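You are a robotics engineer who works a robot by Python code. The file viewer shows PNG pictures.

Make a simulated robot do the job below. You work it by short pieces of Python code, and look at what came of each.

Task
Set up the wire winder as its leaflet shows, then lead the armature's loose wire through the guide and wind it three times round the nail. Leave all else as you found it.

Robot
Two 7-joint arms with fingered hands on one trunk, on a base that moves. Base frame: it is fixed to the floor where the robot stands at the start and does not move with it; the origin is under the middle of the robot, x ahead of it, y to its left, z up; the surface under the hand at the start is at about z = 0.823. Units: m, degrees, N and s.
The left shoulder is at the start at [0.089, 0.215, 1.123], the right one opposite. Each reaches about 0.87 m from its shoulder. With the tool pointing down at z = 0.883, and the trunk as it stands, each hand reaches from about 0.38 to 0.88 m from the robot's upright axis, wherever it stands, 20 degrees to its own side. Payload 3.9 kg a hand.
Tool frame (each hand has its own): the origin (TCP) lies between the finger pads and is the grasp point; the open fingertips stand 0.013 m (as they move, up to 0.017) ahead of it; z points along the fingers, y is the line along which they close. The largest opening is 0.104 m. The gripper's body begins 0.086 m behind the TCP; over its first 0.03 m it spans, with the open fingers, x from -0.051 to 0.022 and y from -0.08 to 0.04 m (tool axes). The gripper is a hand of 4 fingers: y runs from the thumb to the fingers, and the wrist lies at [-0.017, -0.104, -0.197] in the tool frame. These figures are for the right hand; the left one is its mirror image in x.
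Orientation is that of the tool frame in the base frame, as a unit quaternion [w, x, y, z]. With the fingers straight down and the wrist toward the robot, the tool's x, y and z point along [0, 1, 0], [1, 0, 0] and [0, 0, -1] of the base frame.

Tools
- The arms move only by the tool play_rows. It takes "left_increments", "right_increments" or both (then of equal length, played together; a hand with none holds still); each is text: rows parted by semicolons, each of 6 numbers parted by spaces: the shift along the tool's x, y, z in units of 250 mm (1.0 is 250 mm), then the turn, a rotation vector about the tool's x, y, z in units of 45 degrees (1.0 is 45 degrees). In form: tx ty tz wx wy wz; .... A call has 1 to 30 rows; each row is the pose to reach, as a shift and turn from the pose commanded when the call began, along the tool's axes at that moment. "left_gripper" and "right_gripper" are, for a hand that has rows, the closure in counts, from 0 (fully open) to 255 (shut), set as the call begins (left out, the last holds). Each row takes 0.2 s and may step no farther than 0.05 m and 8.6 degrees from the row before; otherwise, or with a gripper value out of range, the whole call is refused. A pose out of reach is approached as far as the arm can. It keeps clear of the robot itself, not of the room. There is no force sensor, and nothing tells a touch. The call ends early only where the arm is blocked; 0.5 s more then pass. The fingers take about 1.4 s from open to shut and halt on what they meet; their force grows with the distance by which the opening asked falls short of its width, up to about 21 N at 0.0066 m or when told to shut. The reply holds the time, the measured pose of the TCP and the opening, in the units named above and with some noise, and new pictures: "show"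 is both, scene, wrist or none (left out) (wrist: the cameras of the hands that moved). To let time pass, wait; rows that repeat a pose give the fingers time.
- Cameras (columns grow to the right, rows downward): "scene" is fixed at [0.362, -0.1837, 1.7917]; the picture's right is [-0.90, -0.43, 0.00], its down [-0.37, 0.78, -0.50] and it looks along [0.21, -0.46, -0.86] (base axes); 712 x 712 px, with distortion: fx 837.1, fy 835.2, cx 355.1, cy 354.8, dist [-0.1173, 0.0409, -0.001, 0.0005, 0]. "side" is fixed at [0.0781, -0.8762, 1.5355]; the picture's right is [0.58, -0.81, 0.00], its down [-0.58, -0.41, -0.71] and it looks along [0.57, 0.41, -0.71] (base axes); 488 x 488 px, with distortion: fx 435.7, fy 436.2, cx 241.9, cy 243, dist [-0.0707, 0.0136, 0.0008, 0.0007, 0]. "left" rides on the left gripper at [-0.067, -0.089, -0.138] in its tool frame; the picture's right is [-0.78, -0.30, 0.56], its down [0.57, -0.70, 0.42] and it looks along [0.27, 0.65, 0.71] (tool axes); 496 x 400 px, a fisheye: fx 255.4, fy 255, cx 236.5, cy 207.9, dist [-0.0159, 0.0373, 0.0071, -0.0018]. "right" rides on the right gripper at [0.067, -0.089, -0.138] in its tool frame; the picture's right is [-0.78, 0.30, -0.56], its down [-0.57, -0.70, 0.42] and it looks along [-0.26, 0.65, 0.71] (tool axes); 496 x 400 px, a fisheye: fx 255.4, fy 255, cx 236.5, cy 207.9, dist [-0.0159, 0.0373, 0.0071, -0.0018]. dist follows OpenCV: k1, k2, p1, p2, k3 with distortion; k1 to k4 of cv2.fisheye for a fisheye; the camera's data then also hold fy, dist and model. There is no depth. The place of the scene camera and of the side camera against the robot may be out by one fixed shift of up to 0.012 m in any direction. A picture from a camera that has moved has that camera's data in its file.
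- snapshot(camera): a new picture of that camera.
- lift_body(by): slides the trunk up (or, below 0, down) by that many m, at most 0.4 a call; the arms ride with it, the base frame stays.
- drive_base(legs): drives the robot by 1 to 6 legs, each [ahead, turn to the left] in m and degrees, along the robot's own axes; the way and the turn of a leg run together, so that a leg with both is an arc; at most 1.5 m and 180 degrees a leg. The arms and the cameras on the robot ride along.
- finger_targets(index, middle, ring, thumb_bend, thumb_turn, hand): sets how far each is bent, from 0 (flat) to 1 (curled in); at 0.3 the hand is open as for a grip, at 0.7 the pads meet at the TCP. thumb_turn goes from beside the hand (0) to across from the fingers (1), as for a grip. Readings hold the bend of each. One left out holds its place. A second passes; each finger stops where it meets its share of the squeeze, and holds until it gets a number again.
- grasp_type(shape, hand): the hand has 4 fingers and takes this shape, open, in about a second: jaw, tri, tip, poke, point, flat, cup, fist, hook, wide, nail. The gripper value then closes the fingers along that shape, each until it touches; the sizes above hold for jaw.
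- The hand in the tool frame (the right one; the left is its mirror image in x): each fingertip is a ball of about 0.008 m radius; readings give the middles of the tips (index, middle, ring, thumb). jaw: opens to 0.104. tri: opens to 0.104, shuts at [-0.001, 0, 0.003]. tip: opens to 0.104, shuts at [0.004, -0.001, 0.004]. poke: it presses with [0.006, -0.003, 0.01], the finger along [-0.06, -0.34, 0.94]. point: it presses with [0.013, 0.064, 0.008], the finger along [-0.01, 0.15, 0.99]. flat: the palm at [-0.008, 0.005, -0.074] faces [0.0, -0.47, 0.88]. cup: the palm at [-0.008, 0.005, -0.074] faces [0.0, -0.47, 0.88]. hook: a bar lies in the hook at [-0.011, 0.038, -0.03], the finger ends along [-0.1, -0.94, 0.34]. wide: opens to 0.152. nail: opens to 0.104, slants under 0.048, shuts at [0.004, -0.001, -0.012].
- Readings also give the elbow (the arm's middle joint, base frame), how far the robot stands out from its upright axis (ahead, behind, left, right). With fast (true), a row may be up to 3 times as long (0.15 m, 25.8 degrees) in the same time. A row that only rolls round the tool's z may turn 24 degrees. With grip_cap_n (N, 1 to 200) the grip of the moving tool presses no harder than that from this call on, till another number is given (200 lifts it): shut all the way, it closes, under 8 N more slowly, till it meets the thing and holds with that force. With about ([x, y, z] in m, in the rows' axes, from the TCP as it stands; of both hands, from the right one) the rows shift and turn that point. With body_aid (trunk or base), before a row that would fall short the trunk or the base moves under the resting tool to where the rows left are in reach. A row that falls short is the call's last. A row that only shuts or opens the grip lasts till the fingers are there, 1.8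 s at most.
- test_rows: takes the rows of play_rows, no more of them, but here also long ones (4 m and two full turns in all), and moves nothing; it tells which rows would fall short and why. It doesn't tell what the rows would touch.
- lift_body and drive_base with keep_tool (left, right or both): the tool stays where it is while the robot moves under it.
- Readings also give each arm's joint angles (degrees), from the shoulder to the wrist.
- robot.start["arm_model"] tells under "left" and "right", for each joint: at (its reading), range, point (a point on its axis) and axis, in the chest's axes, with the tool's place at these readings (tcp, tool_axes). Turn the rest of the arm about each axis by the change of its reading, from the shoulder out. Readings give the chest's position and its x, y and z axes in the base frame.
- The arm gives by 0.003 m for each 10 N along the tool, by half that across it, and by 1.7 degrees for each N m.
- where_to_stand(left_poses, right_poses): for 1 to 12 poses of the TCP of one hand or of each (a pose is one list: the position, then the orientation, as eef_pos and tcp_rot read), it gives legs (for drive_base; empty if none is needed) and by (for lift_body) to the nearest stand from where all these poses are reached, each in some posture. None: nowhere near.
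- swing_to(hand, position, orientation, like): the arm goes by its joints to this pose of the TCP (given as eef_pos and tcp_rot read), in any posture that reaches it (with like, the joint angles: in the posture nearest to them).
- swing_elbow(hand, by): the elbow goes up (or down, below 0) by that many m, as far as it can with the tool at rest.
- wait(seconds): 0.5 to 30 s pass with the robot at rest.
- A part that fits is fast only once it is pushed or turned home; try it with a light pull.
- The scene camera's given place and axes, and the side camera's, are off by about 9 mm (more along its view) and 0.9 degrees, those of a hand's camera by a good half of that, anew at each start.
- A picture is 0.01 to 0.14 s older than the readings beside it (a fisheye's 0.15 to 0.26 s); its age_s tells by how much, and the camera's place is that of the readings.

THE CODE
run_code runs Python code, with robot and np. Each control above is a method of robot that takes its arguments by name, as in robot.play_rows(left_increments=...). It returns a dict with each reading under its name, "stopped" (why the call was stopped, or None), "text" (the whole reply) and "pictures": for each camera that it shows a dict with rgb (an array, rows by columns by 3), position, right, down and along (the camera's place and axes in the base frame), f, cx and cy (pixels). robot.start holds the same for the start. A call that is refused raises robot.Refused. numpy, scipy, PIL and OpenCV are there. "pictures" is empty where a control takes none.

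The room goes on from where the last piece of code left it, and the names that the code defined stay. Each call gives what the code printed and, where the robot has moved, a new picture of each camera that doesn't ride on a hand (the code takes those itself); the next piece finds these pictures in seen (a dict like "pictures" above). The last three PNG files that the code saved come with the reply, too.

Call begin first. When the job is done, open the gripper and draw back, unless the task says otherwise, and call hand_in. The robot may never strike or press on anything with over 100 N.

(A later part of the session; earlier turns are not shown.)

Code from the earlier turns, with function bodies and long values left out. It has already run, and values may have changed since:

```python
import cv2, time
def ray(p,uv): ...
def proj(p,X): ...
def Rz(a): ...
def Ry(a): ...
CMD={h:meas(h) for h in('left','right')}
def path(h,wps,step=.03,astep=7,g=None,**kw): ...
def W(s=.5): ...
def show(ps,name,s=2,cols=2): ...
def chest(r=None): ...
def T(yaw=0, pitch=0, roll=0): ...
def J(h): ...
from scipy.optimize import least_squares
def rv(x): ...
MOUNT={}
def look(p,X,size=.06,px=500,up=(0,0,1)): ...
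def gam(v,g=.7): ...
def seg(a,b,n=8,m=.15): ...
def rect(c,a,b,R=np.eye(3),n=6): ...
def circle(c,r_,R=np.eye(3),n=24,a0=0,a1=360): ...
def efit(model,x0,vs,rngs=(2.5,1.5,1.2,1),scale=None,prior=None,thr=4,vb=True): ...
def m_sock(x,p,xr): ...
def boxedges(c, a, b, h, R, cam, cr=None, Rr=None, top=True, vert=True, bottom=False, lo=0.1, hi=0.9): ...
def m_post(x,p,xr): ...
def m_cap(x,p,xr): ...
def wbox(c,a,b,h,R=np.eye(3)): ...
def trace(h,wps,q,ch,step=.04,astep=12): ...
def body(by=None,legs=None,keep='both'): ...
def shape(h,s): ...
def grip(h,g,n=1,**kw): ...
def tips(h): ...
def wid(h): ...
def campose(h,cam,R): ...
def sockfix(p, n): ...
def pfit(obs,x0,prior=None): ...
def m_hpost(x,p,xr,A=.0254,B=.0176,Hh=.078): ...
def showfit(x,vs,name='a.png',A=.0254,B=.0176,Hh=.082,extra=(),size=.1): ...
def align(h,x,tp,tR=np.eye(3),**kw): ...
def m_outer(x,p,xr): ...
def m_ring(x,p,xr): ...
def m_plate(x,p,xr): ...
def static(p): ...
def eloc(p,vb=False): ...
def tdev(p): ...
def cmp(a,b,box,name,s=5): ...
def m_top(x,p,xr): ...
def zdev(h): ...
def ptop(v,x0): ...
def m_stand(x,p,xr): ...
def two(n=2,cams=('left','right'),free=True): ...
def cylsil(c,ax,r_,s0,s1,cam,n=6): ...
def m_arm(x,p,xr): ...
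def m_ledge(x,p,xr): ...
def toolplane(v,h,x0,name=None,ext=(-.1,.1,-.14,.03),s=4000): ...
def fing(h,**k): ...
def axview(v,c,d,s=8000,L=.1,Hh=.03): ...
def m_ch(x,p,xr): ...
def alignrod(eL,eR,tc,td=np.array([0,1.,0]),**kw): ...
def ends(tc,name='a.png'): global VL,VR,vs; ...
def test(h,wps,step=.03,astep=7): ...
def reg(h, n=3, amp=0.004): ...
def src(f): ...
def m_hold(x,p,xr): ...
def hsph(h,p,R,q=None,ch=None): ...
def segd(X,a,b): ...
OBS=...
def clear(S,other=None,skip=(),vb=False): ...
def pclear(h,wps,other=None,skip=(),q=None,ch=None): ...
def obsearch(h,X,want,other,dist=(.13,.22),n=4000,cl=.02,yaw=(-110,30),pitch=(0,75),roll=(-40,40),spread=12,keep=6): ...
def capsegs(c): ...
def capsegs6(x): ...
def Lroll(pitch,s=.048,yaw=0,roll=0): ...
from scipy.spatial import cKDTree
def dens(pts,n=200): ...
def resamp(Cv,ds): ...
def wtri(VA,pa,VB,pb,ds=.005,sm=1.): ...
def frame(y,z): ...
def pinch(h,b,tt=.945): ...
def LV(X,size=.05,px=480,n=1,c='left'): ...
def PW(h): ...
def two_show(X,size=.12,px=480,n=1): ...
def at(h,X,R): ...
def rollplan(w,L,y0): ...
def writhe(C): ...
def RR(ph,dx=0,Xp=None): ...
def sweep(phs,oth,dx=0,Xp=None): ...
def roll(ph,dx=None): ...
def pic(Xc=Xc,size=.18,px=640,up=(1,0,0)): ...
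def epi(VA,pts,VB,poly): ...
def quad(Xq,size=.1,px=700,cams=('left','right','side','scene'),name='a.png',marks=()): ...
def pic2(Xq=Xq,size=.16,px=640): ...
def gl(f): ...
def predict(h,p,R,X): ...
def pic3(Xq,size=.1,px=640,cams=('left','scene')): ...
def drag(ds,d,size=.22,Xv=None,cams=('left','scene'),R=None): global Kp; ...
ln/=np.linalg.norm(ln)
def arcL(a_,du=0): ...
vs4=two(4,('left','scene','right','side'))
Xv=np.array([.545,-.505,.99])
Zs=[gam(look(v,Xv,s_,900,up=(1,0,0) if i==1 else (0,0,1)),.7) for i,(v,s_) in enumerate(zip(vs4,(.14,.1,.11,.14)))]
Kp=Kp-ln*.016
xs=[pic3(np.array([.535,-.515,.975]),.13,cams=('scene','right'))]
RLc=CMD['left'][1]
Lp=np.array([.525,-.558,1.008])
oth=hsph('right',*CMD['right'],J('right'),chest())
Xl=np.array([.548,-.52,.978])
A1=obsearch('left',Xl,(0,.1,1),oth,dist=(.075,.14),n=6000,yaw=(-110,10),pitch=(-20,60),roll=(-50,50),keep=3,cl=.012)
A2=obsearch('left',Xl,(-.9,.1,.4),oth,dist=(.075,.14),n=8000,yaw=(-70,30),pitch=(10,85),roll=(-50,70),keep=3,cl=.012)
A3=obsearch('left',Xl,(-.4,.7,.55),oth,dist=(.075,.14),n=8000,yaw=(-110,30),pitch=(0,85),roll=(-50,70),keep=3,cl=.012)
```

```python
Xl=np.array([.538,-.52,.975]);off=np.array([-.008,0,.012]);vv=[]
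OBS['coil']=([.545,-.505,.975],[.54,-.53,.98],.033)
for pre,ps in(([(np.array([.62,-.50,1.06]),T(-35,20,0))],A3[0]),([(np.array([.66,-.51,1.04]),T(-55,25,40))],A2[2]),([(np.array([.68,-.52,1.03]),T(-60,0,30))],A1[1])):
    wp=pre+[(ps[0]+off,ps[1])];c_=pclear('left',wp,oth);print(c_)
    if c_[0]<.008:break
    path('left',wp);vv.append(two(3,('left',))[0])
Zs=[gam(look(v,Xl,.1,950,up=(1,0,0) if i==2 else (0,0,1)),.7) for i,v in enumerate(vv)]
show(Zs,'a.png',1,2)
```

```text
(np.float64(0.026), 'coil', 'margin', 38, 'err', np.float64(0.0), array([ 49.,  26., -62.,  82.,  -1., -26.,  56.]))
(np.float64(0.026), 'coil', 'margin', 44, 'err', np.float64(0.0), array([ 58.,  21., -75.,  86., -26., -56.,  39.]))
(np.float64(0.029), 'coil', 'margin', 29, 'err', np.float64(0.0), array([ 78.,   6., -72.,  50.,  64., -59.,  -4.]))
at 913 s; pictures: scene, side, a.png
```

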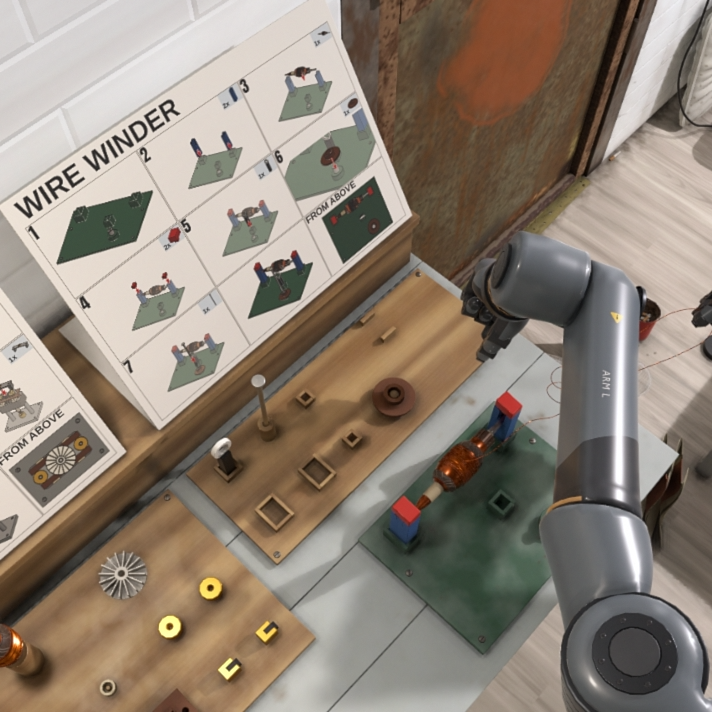

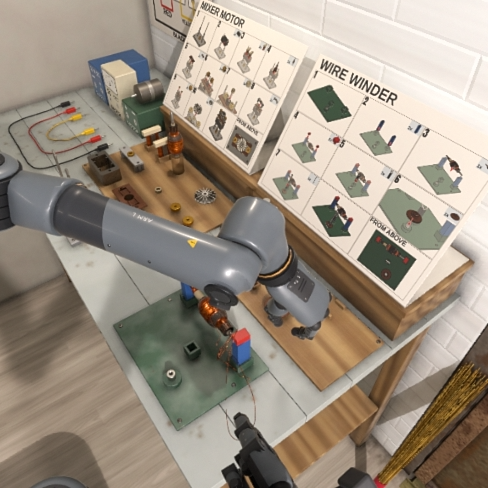

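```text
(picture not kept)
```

```python
Xl=np.array([.525,-.52,.972]);vv=[]
OBS['coil']=([.54,-.50,.975],[.525,-.525,.98],.033);OBS['tail']=([.52,-.54,.99],[.485,-.63,1.03],.022)
for pre,ps in(([],(A1[1][0]+[-.034,0,.025],A1[1][1])),([(np.array([.66,-.51,1.04]),T(-60,5,35))],(A2[2][0]+[-.035,.005,.005],Ry(6)@A2[2][1])),([(np.array([.63,-.50,1.04]),T(-55,25,40))],(A3[0][0]+[-.03,.0,.025],Rz(-12)@Ry(8)@A3[0][1]))):
    wp=pre+[ps];c_=pclear('left',wp,oth);print(c_,predict('left',*ps,np.array([.515,-.52,.955])))
    if c_[0]<.006:break
    path('left',wp);vv.append(two(3,('left',))[0])
Zs=[gam(look(v,Xl,.1,950,up=(1,0,0) if i==0 else (0,0,1)),.7) for i,v in enumerate(vv)]
show(Zs,'a.png',1,2)
```

```text
(np.float64(0.018), 'coil', 'margin', 32, 'err', np.float64(0.0), array([ 77.,  12., -73.,  63.,  61., -62.,   3.])) [429.2034 217.1876]
(np.float64(0.018), 'coil', 'margin', 39, 'err', np.float64(0.0), array([ 59.,  24., -77.,  94., -17., -61.,  37.])) [443.2325 225.4206]
(np.float64(0.023), 'coil', 'margin', 48, 'err', np.float64(0.0), array([ 58.,  35., -67.,  89.,  37., -23.,  33.])) [468.3792 257.0786]
at 918 s; pictures: scene, side, a.png
```

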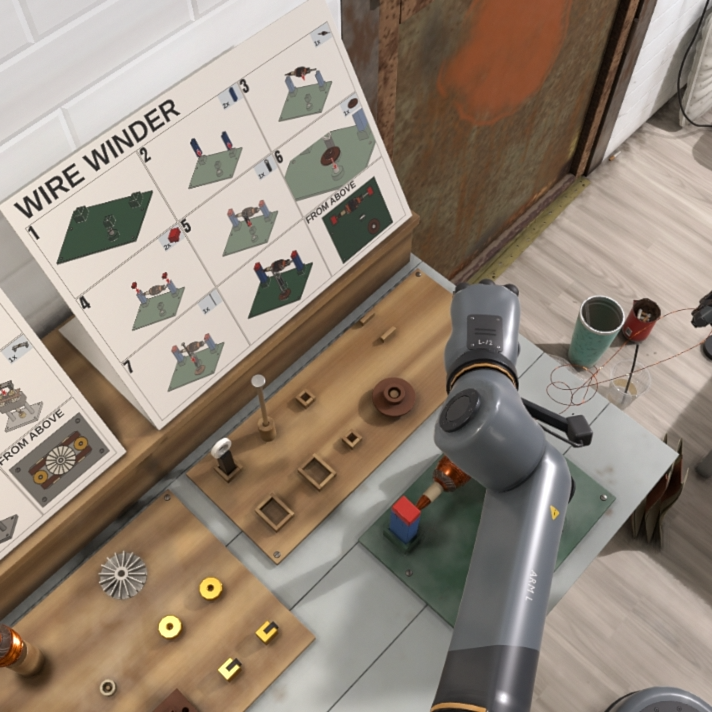

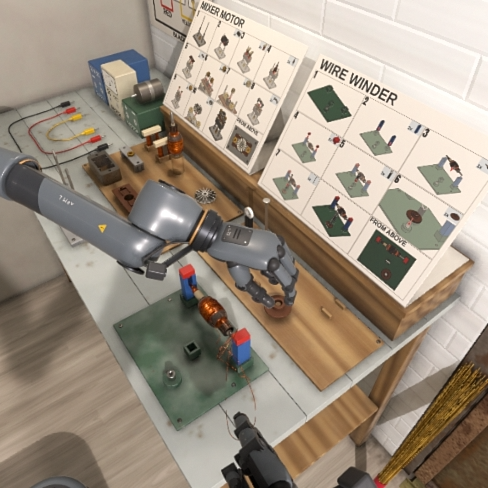

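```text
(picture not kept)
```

```python
t1=[(950,497),(800,480),(640,456),(520,430),(440,411),(400,403),(384,412),(381,440),(400,478),(430,505),(455,513),(500,494),(560,478),(620,452),(680,438),(725,423),(770,428),(800,428),(828,405),(845,360),(860,349)]
m1=[(950,688),(830,607),(720,532),(630,463),(540,392),(460,322),(410,262),(378,195),(360,120),(368,60),(400,33),(440,47),(500,100),(560,180),(605,270),(632,360),(640,440),(630,510),(600,555),(555,570),(500,552),(450,518),(405,470),(360,412),(320,335),(295,260),(288,200),(297,160),(315,153),(350,175),(390,225),(408,280),(410,340),(400,390),(378,430),(335,443),(280,428),(225,392),(175,335),(135,292),(80,267),(0,258)]
t2=[(775,5),(690,70),(570,185),(490,275),(430,345),(395,405),(378,460),(374,510),(385,555),(405,585),(425,595),(455,583),(500,560),(540,548),(580,521),(630,515),(680,505),(710,496),(760,503),(785,497),(793,483),(803,490)]
m2=[(950,466),(800,472),(650,479),(520,480),(460,473),(415,452),(385,420),(355,370),(338,300),(340,220),(365,155),(405,110),(450,99),(500,112),(545,155),(578,215),(595,290),(592,380),(572,460),(540,525),(500,565),(455,587),(420,591),(375,582),(330,547),(298,490),(283,420),(288,360),(310,322),(340,311),(370,324),(388,365),(390,410),(380,470),(365,515),(335,555),(290,592),(230,615),(170,614),(100,623),(0,652)]
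t3=[(467,0),(445,100),(428,185),(405,300),(380,410),(362,490),(360,530),(372,575),(395,602),(430,610),(465,595),(490,565),(495,548),(483,520),(462,450),(440,385),(432,335),(446,300),(438,280),(410,273),(382,280)]
m3=[(773,0),(700,95),(620,195),(530,298),(440,395),(370,460),(320,502),(260,538),(200,554),(140,547),(90,525),(40,480),(10,420),(8,350),(35,280),(85,215),(150,172),(230,149),(320,146),(400,168),(470,215),(520,280),(546,360),(542,440),(520,510),(485,575),(440,615),(390,648),(320,677),(250,688),(180,682),(120,658),(82,615),(73,575),(90,525),(130,485),(185,459),(245,460),(300,483),(345,520),(375,560),(393,610),(394,670),(378,730),(345,800),(300,865),(250,912),(205,948)]
def sync_start(VA,pa,VB,pb,k=1,nb=5):
    B=dens(np.array(pb[:nb],float),300);da=ray(VA,np.array([pa[k]],float)).reshape(3);s=ray(VB,B)@np.cross(da,VB['position']-VA['position']);i=int(np.argmin(abs(s)))
    d=np.linalg.norm(np.array(pb[:nb],float)-pb[0],axis=1);di=np.linalg.norm(B[i]-pb[0])
    return np.array(pa[k:],float),np.array([tuple(B[i])]+[p for j,p in enumerate(pb) if j>=nb or d[j]>di+15],float)
def refine(C,views,sm=.5,ds=.003):
    C=resamp(dens(C,500),ds);D=[dens(np.array(p,float),2000) for V,p in views];TT=[cKDTree(d) for d in D]
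    def f(x):
        X_=x.reshape(-1,3);o=[]
        for (V,p),Qd,t in zip(views,D,TT):
            u=proj(V,X_);k=t.query(u)[1];ok=((k>0)&(k<len(Qd)-1))[:,None];sc=np.linalg.norm(X_-V['position'],axis=1)[:,None]/V['f']*1e3;o.append(((u-Qd[k])*sc*ok).ravel())
        o.append(np.diff(X_,3,axis=0).ravel()*1e3*sm);o.append((X_-C).ravel()*30);return np.concatenate(o)
    s=least_squares(f,C.ravel(),x_scale=1e-3,max_nfev=25,loss='soft_l1',f_scale=.5);print('rms',np.sqrt(np.mean(s.fun**2)).round(2));return s.x.reshape(-1,3)
a_,b_=sync_start(Zs[1],m2,Zs[2],m3);Cm=wtri(Zs[1],a_,Zs[2],b_,ds=.005,sm=.7)
Cm=refine(Cm,[(Zs[0],m1),(Zs[1],m2),(Zs[2],m3)],ds=.004)
Ct=wtri(Zs[1],np.array(t2[::-1],float),Zs[2],np.array(t3[::-1],float),ds=.004,sm=.4)
Ct=refine(Ct,[(Zs[0],t1),(Zs[1],t2),(Zs[2],t3)],ds=.004)
D_=np.linalg.norm(dens(Ct,300)[:,None]-dens(Cm,800)[None],axis=2);Td=dens(Ct,300);Md=dens(Cm,800)
from scipy.ndimage import minimum_filter
for i,j in zip(*np.where((D_==minimum_filter(D_,40))&(D_<.012))):print(i,j,Td[i].round(4),Md[j].round(4),((Td[i]-Md[j])*1e3).round(1))
print(np.round(Ct[::2],4));print(np.round(Cm[::3],4))
def ov(V,Cs):
    im=np.ascontiguousarray(V['rgb'].copy())
    for C,col in Cs:
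        for u in proj(V,C):cv2.circle(im,(int(u[0]),int(u[1])),3,col,-1)
    return dict(rgb=im)
show([ov(V,[(Cm,(0,0,255)),(Ct,(0,200,0))]) for V in Zs],'a.png',.68,3)
```

```text
rms mm 0.25 end gap 0.0
rms 0.55
rms mm 0.25 end gap 2.4
rms 0.47
89 57 [ 0.5291 -0.5373  0.9614] [ 0.5315 -0.5375  0.9652] [-2.4  0.2 -3.8]
140 461 [ 0.5225 -0.5165  0.9599] [ 0.5222 -0.5167  0.9596] [0.3 0.1 0.3]
180 701 [ 0.5337 -0.5101  0.9661] [ 0.5335 -0.5104  0.9662] [ 0.2  0.3 -0.1]
275 340 [ 0.5282 -0.5293  1.0009] [ 0.529  -0.5301  1.0001] [-0.8  0.8  0.8]
[[ 0.54   -0.5689  0.9522]
 [ 0.5376 -0.566   0.9572]
 [ 0.5325 -0.5613  0.96  ]
 [ 0.532  -0.5535  0.9604]
 [ 0.5314 -0.5459  0.9602]
 [ 0.5295 -0.5392  0.9611]
 [ 0.5278 -0.5324  0.9618]
 [ 0.5239 -0.5242  0.961 ]
 [ 0.5228 -0.5157  0.9598]
 [ 0.5281 -0.5104  0.9601]
 [ 0.533  -0.5097  0.9639]
 [ 0.5338 -0.5118  0.9731]
 [ 0.5311 -0.5157  0.9835]
 [ 0.529  -0.519   0.9889]
 [ 0.5284 -0.5218  0.9924]
 [ 0.5282 -0.5279  0.9995]
 [ 0.5284 -0.5352  1.0065]]
[[ 0.516  -0.5506  0.9752]
 [ 0.5239 -0.5419  0.9699]
 [ 0.5322 -0.5363  0.9648]
 [ 0.538  -0.525   0.9626]
 [ 0.5458 -0.5166  0.9625]
 [ 0.5538 -0.5107  0.9666]
 [ 0.5625 -0.5081  0.9734]
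 [ 0.5662 -0.5089  0.9829]
 [ 0.5616 -0.5133  0.9967]
 [ 0.5544 -0.5185  1.0033]
 [ 0.548  -0.5229  1.005 ]
 [ 0.5386 -0.5274  1.0046]
 [ 0.529  -0.5301  1.0001]
 [ 0.5225 -0.5315  0.9913]
 [ 0.5176 -0.5293  0.9809]
 [ 0.5165 -0.5248  0.9709]
 [ 0.5207 -0.5184  0.9615]
 [ 0.5283 -0.5116  0.9553]
 [ 0.5379 -0.5049  0.9545]
 [ 0.5489 -0.5002  0.9577]
 [ 0.5589 -0.4993  0.9633]
 [ 0.5629 -0.5051  0.9734]
 [ 0.5555 -0.5093  0.9791]
 [ 0.5436 -0.5128  0.9781]
 [ 0.5354 -0.5118  0.9695]
 [ 0.5318 -0.5063  0.96  ]
 [ 0.5317 -0.498   0.953 ]
 [ 0.5375 -0.4891  0.9465]]
at 918 s; pictures: a.png
```

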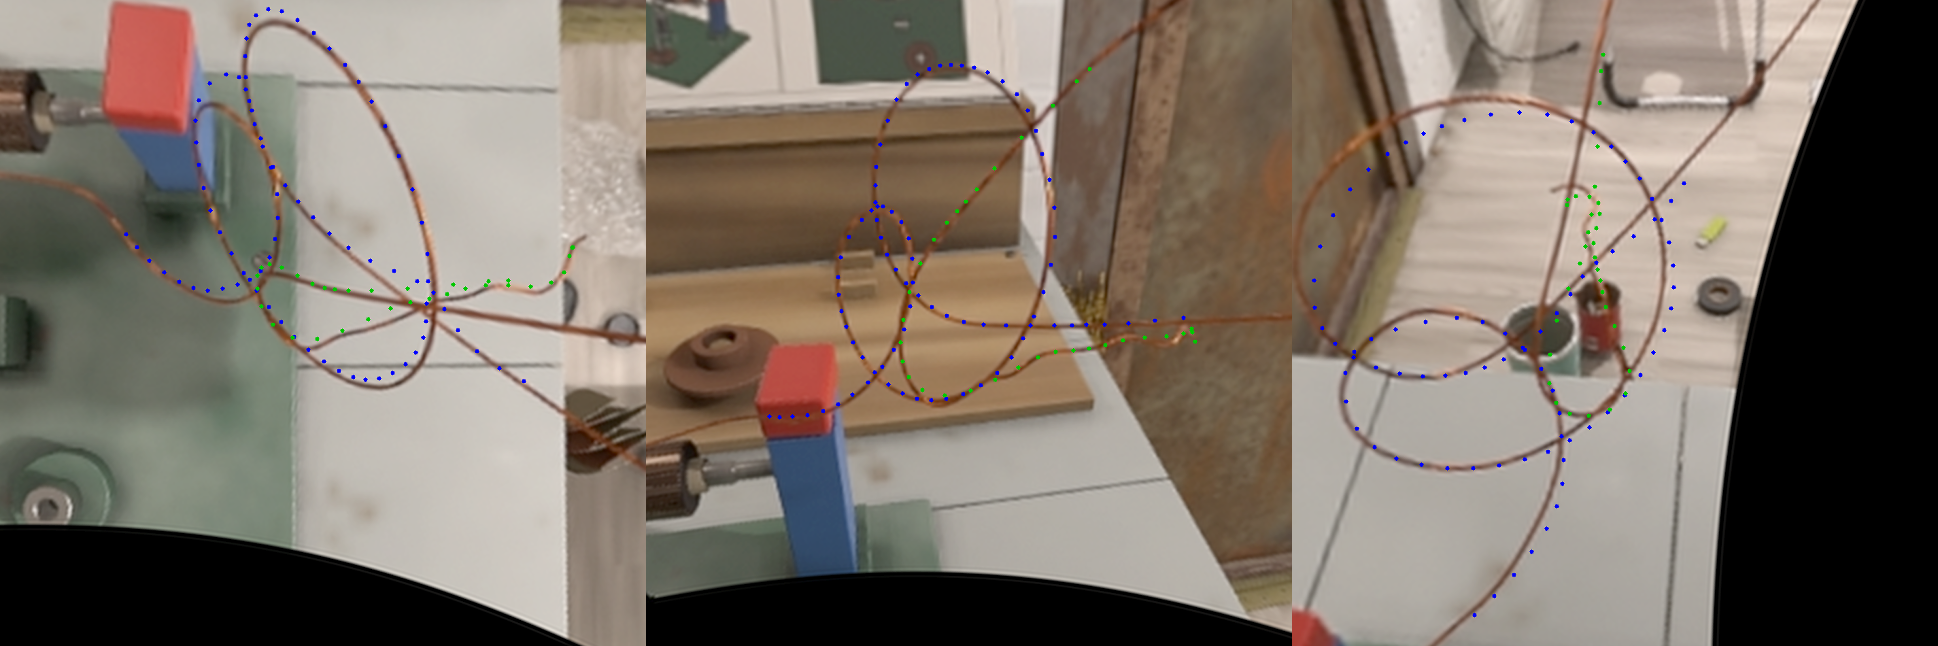

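```python
def crop(V,c,r=70,px=400):
    x,y=c;im=V['rgb'][max(0,y-r):y+r,max(0,x-r):x+r];return dict(rgb=cv2.resize(im,(px,px),interpolation=cv2.INTER_CUBIC))
cs=[crop(Zs[0],(635,455)),crop(Zs[1],(570,185)),crop(Zs[2],(428,185)),
    crop(Zs[0],(392,415)),crop(Zs[1],(385,440),90),crop(Zs[2],(368,545),90),
    crop(Zs[0],(435,500)),crop(Zs[1],(430,570),90),crop(Zs[2],(465,580),90)]
show(cs,'a.png',1.4,3)
```

```text
at 918 s; pictures: a.png
```

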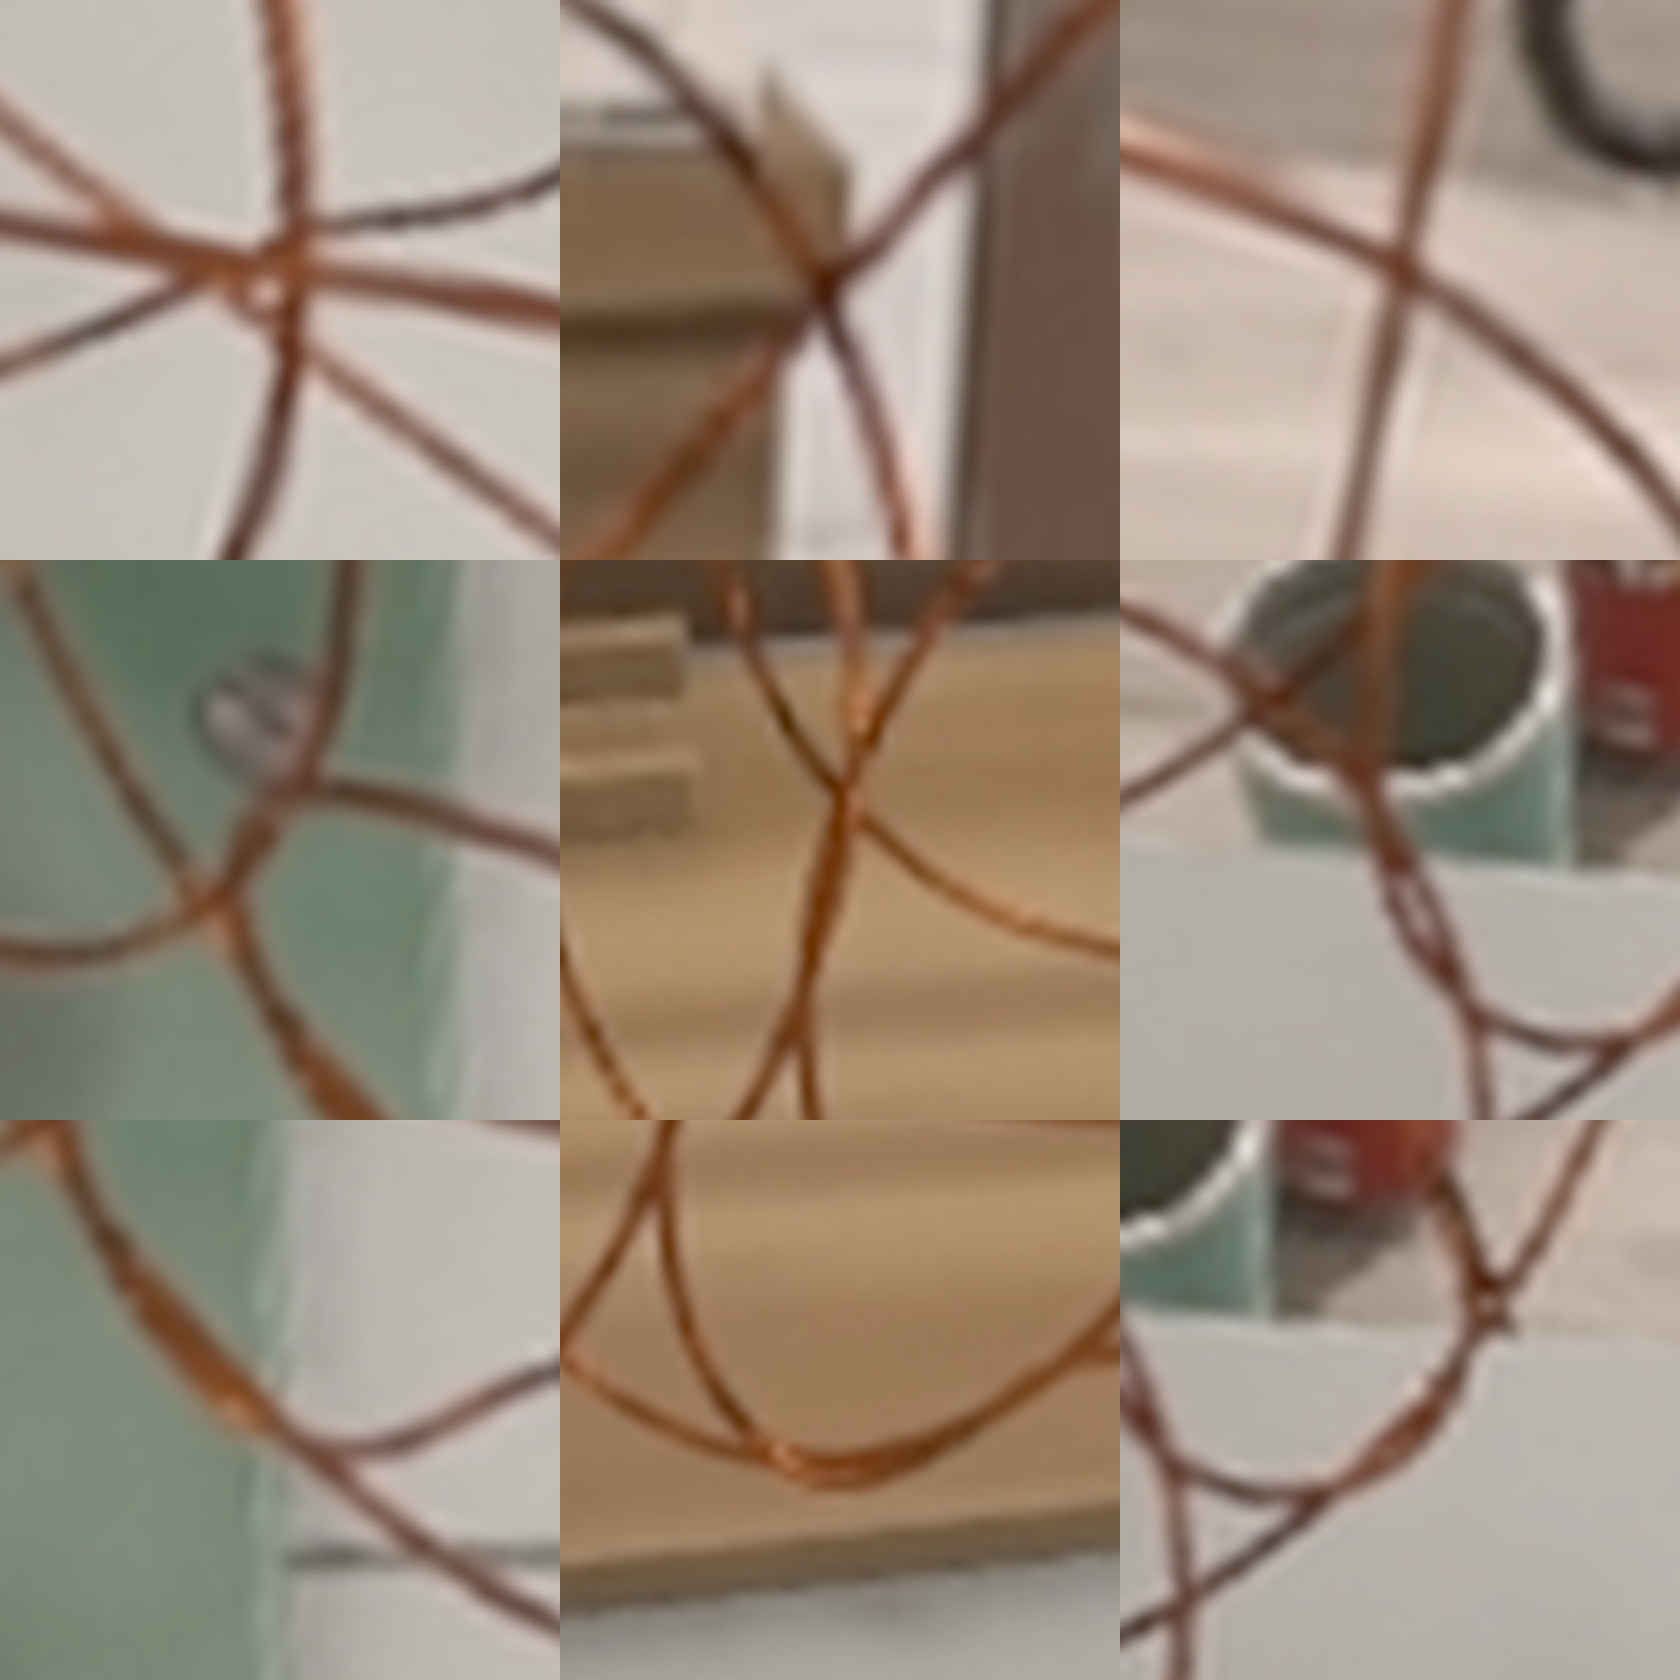

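```python
ln=np.array([.586,-.42,.90])-PW('right');ln/=np.linalg.norm(ln);Rb=CMD['right'][1].copy();print(ln)
pL=(np.array([.615,-.46,1.06]),T(-40,35,25))
print(pclear('left',[pL],oth));path('left',[pL])
ol=hsph('left',*CMD['left'],J('left'),chest())
def RQ(a_,dx=0): return at('right',Kp+ln*dx,rv(ln*np.radians(a_))@Rb)
for n_ in (4,7,9,11):print(-n_*20,pclear('right',[RQ(-20*i) for i in range(1,n_+1)],ol,skip=('coil','tail')))
xs=[]
for a0,a1 in((0,-45),(-45,-90),(-90,-135)):
    path('right',[RQ(a_,.004) for a_ in np.linspace(a0,a1,4)[1:]],step=.006,astep=6);xs.append(pic3(np.array([.53,-.54,.98]),.17,cams=('left','side')))
show([x[0] for x in xs]+[x[1] for x in xs],'a.png',1,3);print(J('right'))
```

```text
[ 0.3846  0.7868 -0.4827]
(np.float64(0.036), 'coil', 'margin', 39, 'err', np.float64(0.0), array([ 46.,  31., -61., 105., -13., -57.,  53.]))
-80 (np.float64(0.136), 'other', 'margin', 16, 'err', np.float64(0.0), array([-11.,  56.,  10., 128.,  84., -53.,  38.]))
-140 (np.float64(0.132), 'other', 'margin', 16, 'err', np.float64(0.0), array([ -8.,  41.,  16., 125.,  96., -59., -34.]))
-180 (np.float64(0.11), 'other', 'margin', 16, 'err', np.float64(0.0), array([ -4.,  36.,  19., 121., 105., -72., -77.]))
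-220 (np.float64(0.102), 'other', 'margin', 16, 'err', np.float64(0.0), array([  -2.,   39.,   19.,  118.,  112.,  -82., -117.]))
[-5.6, 32.0, 17.7, 125.8, 87.9, -66.0, -27.2]
at 927 s; pictures: scene, side, a.png
```

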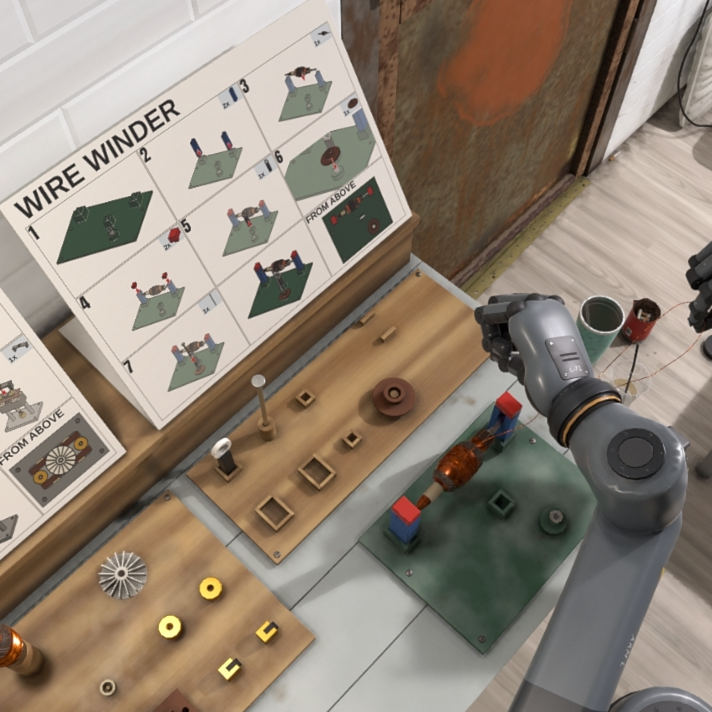

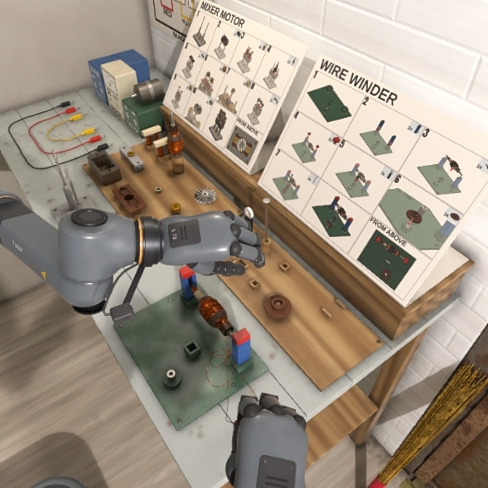

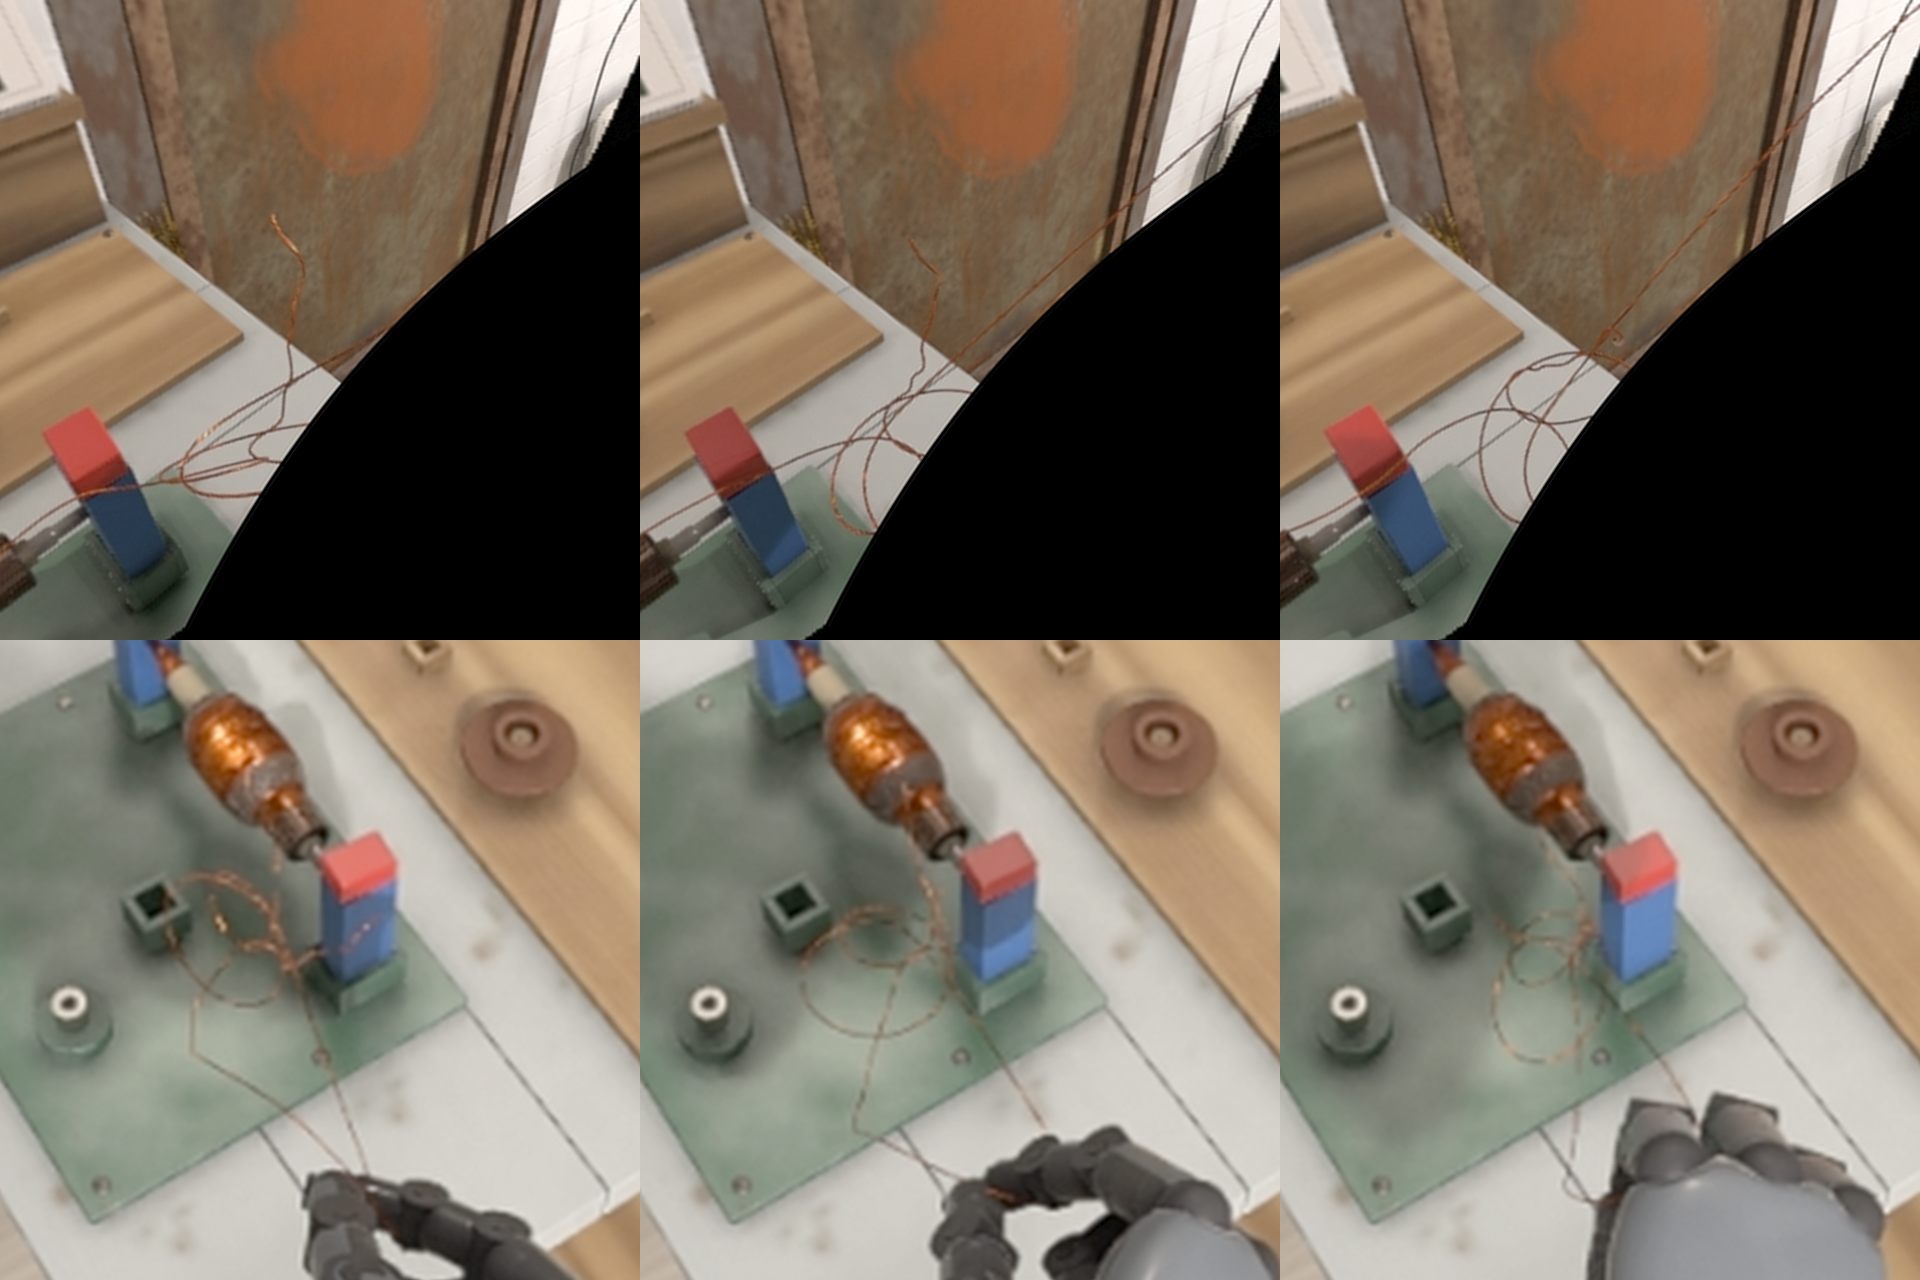

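```python
oth=hsph('right',*CMD['right'],J('right'),chest())
OBS['coil']=([.53,-.50,.96],[.52,-.525,.965],.035);OBS['tail']=([.53,-.53,.99],[.49,-.62,1.02],.025)
Xl=np.array([.52,-.525,.972])
def obs2(h,Xt,want,other,xr=(330,400),**k):
    import io,contextlib
    with contextlib.redirect_stdout(io.StringIO()):
        r=obsearch(h,Xt,want,other,keep=40,**k)
    o=[]
    for p,R in r:
        u=predict(h,p,R,Xt);ux=u[0] if h=='left' else 473-u[0]
        if xr[0]<ux<xr[1] and 110<u[1]<300:o.append((p,R))
    for p,R in o[:3]:print(np.round(p,3),predict(h,p,R,Xt).round(),np.linalg.norm(p+R@MOUNT[h][0]-Xt).round(3))
    return o
A1=obs2('left',Xl,(0,.15,1),oth,dist=(.09,.14),n=12000,yaw=(-110,10),pitch=(-30,40),roll=(-30,50),cl=.015)
A2=obs2('left',Xl,(-.9,.15,.35),oth,dist=(.09,.14),n=12000,yaw=(-80,10),pitch=(10,85),roll=(0,80),cl=.015)
vv=[]
for pre,ps in(([(np.array([.63,-.48,1.06]),T(-45,25,45))],A2[0]),([(np.array([.64,-.50,1.05]),T(-60,5,35))],A1[0])):
    wp=pre+[ps];c_=pclear('left',wp,oth);print(c_)
    if c_[0]<.006:break
    path('left',wp);W(1);vv.append(two(3,('left',))[0])
Zs=[gam(look(v,Xl,.12,1000,up=(1,0,0) if i==1 else (0,0,1)),.7) for i,v in enumerate(vv)]
show(Zs,'a.png',1,2)
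```

```text
[ 0.618 -0.537  0.919] [395. 211.] 0.091
[ 0.631 -0.526  0.934] [390. 165.] 0.091
[ 0.611 -0.552  0.93 ] [377. 242.] 0.093
[ 0.6   -0.496  1.047] [396. 204.] 0.09
[ 0.61  -0.51   1.029] [376. 199.] 0.091
[ 0.604 -0.478  1.025] [386. 211.] 0.091
(np.float64(0.024), 'tail', 'margin', 42, 'err', np.float64(0.0), array([ 50.,  20., -74.,  91., -41., -68.,  46.]))
(np.float64(0.02), 'coil', 'margin', 29, 'err', np.float64(0.0), array([ 77.,   6., -70.,  51.,  73., -61., -14.]))
at 933 s; pictures: scene, side, a.png
```

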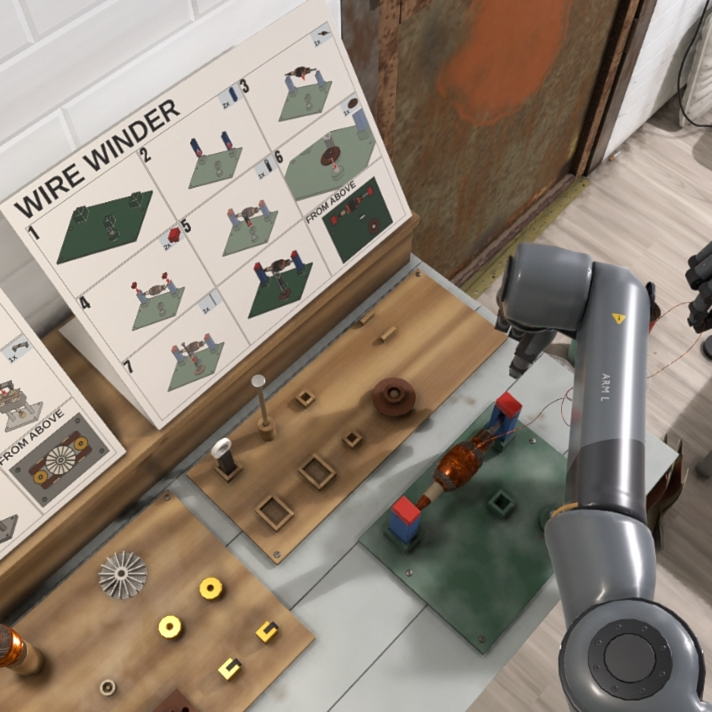

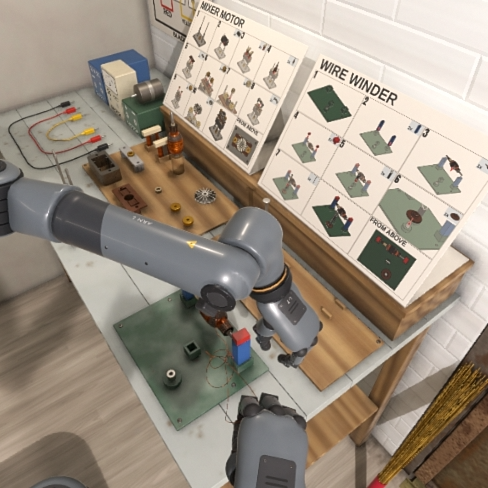

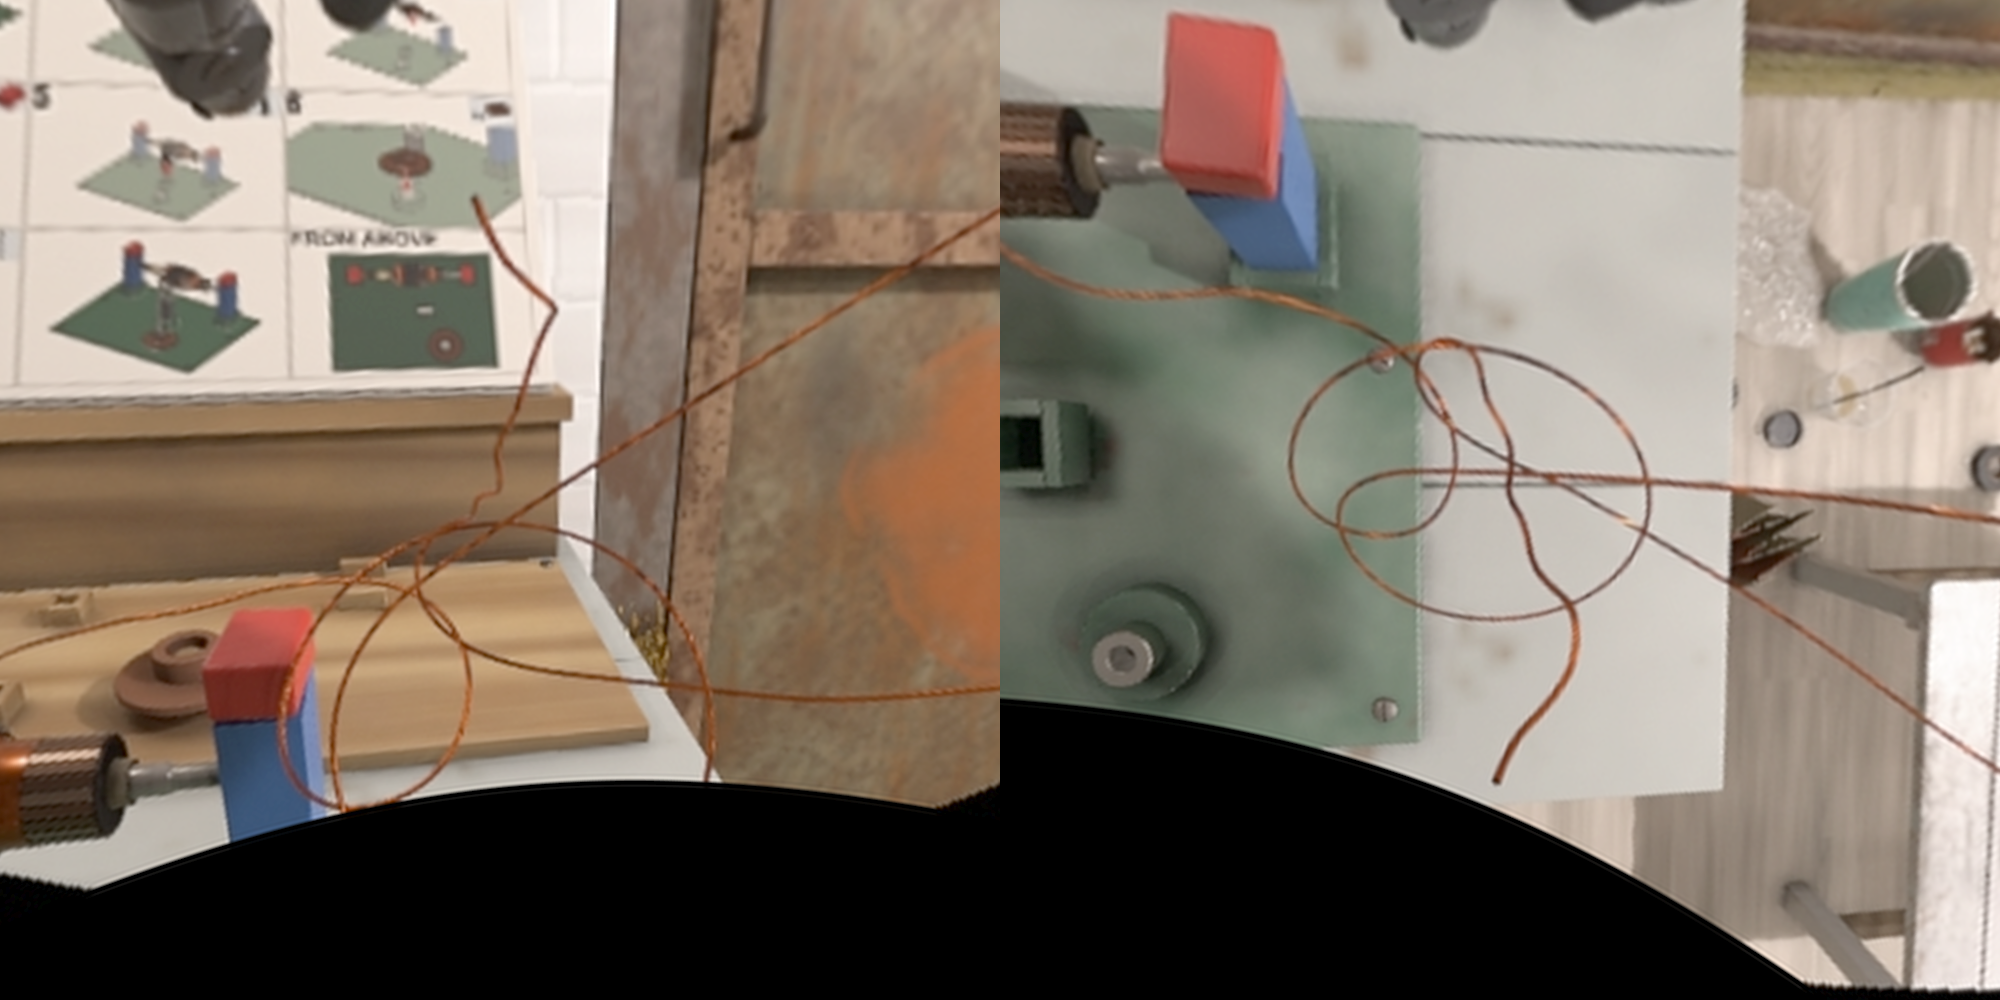

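```python
t1=[(476,199),(492,235),(515,270),(540,295),(554,310),(540,345),(522,390),(503,440),(498,490),(478,500),(472,517),(445,528),(425,542),(417,570),(425,600),(445,628),(480,655),(550,673),(650,684),(750,694),(870,699),(1000,688)]
t2=[(497,783),(510,750),(545,705),(572,665),(574,615),(550,585),(532,560),(522,520),(511,485),(510,445),(490,405),(478,360),(465,345),(440,342),(422,355),(418,380),(435,410),(465,438),(520,467),(580,497),(650,537),(730,585),(850,665),(1000,772)]
m1=[(1000,211),(850,305),(700,400),(560,487),(500,527),(430,575),(385,615),(350,670),(333,735),(335,790),(352,835),(400,885),(480,915),(570,910),(650,870),(690,825),(708,780),(711,720),(700,660),(665,600),(610,555),(550,530),(490,523),(440,532),(390,555),(340,590),(305,640),(284,700),(285,755),(305,790),(345,809),(390,803),(435,775),(463,730),(470,680),(460,640),(435,607),(400,585),(350,579),(290,585),(200,605),(100,625),(0,657)]
m2=[(1000,521),(850,503),(730,488),(600,478),(500,473),(420,471),(375,478),(345,500),(338,525),(352,560),(385,592),(440,614),(500,620),(560,610),(610,580),(640,540),(648,490),(635,440),(600,395),(545,362),(480,347),(430,345),(375,358),(325,385),(297,425),(292,470),(305,505),(335,527),(380,537),(420,527),(448,495),(456,450),(447,410),(420,370),(380,338),(320,310),(250,293),(170,294),(100,290),(50,277),(0,248)]
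Ct=wtri(Zs[0],np.array(t1,float),Zs[1],np.array(t2,float),ds=.005,sm=.4)
a_,b_=sync_start(Zs[0],m1,Zs[1],m2,k=2);Cm=wtri(Zs[0],a_,Zs[1],b_,ds=.005,sm=.7)
Td=dens(Ct,300);Md=dens(Cm,800);D_=np.linalg.norm(Td[:,None]-Md[None],axis=2)
for i,j in zip(*np.where((D_==minimum_filter(D_,40))&(D_<.015))):print(i,j,Td[i].round(4),Md[j].round(4),((Td[i]-Md[j])*1e3).round(1))
print(np.round(Ct,4));print(np.round(Cm[::2],4))
def ortho(Cs,c,size=.12,px=620,views=((0,0),(90,0),(0,89.9))):
    o=[]
    for az,el in views:
        R=Rz(az)@Ry(el);a,r,u=R[:,0],-R[:,1],R[:,2];im=np.full((px,px,3),255,np.uint8);sg=[]
        for C,col in Cs:
            C=dens(C,len(C)*4);uv=np.c_[(C-c)@r,-(C-c)@u]*px/size+px/2;d=(C-c)@a
            sg+=[(d[i],uv[i],uv[i+1],col,uv[max(i-1,0)],uv[min(i+2,len(uv)-1)]) for i in range(len(C)-1)]
        for d,p,q,col,p0,q0 in sorted(sg,key=lambda s:-s[0]):
            cv2.line(im,tuple(p.astype(int).tolist()),tuple(q.astype(int).tolist()),(255,255,255),9);cv2.polylines(im,[np.array([p0,p,q,q0]).astype(np.int32)],False,col,3)
        o.append(dict(rgb=im))
    return o
show(ortho([(Cm,(0,0,255)),(Ct,(220,0,0))],Xl),'a.png',1,3)
```

```text
rms mm 0.17 end gap 0.3
rms mm 0.10 end gap 0.1
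92 60 [ 0.5258 -0.526   0.9726] [ 0.5229 -0.5282  0.9691] [2.9 2.2 3.5]
134 431 [ 0.54   -0.5194  0.9607] [ 0.5396 -0.5194  0.9606] [ 0.4 -0.   0.1]
162 103 [ 0.533  -0.5171  0.951 ] [ 0.5227 -0.513   0.9586] [10.4 -4.1 -7.6]
175 628 [ 0.5292 -0.5209  0.9478] [ 0.5293 -0.521   0.948 ] [-0.1  0.1 -0.3]
246 316 [ 0.5129 -0.5506  0.9476] [ 0.5121 -0.5502  0.9488] [ 0.8 -0.4 -1.2]
[[ 0.5001 -0.5201  1.0045]
 [ 0.5016 -0.5225  1.0004]
 [ 0.504  -0.5257  0.9974]
 [ 0.5074 -0.5284  0.9951]
 [ 0.5112 -0.5285  0.992 ]
 [ 0.5142 -0.5271  0.9882]
 [ 0.5169 -0.5261  0.9841]
 [ 0.5197 -0.5257  0.98  ]
 [ 0.5227 -0.5259  0.976 ]
 [ 0.5261 -0.526   0.9723]
 [ 0.53   -0.5253  0.9693]
 [ 0.534  -0.5243  0.9666]
 [ 0.5378 -0.5228  0.9636]
 [ 0.54   -0.5195  0.9608]
 [ 0.5386 -0.5162  0.9574]
 [ 0.5355 -0.5159  0.9536]
 [ 0.5323 -0.5177  0.9503]
 [ 0.5293 -0.5208  0.9478]
 [ 0.5265 -0.5247  0.9463]
 [ 0.5242 -0.5291  0.9458]
 [ 0.5221 -0.5336  0.9458]
 [ 0.5199 -0.5381  0.9461]
 [ 0.5175 -0.5425  0.9466]
 [ 0.5151 -0.5468  0.9471]
 [ 0.5126 -0.5511  0.9477]
 [ 0.51   -0.5553  0.9483]
 [ 0.5075 -0.5595  0.9492]
 [ 0.5049 -0.5637  0.9502]
 [ 0.5023 -0.5677  0.9516]
 [ 0.4996 -0.5716  0.9533]]
[[ 0.5218 -0.55    0.9829]
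 [ 0.5224 -0.5415  0.9778]
 [ 0.5227 -0.5331  0.9723]
 [ 0.523  -0.5248  0.9668]
 [ 0.5231 -0.5165  0.9613]
 [ 0.5214 -0.509   0.9549]
 [ 0.517  -0.5045  0.9472]
 [ 0.5108 -0.504   0.9395]
 [ 0.5036 -0.5086  0.9347]
 [ 0.4982 -0.5167  0.9328]
 [ 0.496  -0.5264  0.9329]
 [ 0.4968 -0.5361  0.935 ]
 [ 0.5006 -0.5442  0.9392]
 [ 0.5071 -0.5489  0.9451]
 [ 0.5152 -0.5504  0.9507]
 [ 0.5239 -0.5484  0.955 ]
 [ 0.5314 -0.543   0.9586]
 [ 0.5365 -0.5349  0.9612]
 [ 0.5392 -0.5253  0.9616]
 [ 0.5393 -0.5156  0.9595]
 [ 0.5368 -0.5067  0.9556]
 [ 0.5316 -0.5002  0.9503]
 [ 0.5247 -0.497   0.944 ]
 [ 0.5169 -0.4983  0.9381]
 [ 0.5117 -0.5062  0.9362]
 [ 0.5126 -0.5155  0.9389]
 [ 0.5191 -0.521   0.9437]
 [ 0.5282 -0.5213  0.9476]
 [ 0.5365 -0.5169  0.9508]
 [ 0.5424 -0.5091  0.9521]
 [ 0.5461 -0.4999  0.951 ]
 [ 0.5478 -0.4903  0.949 ]
 [ 0.5477 -0.4804  0.9472]
 [ 0.5485 -0.4706  0.9454]
 [ 0.5514 -0.4615  0.9426]]
at 933 s; pictures: a.png
```

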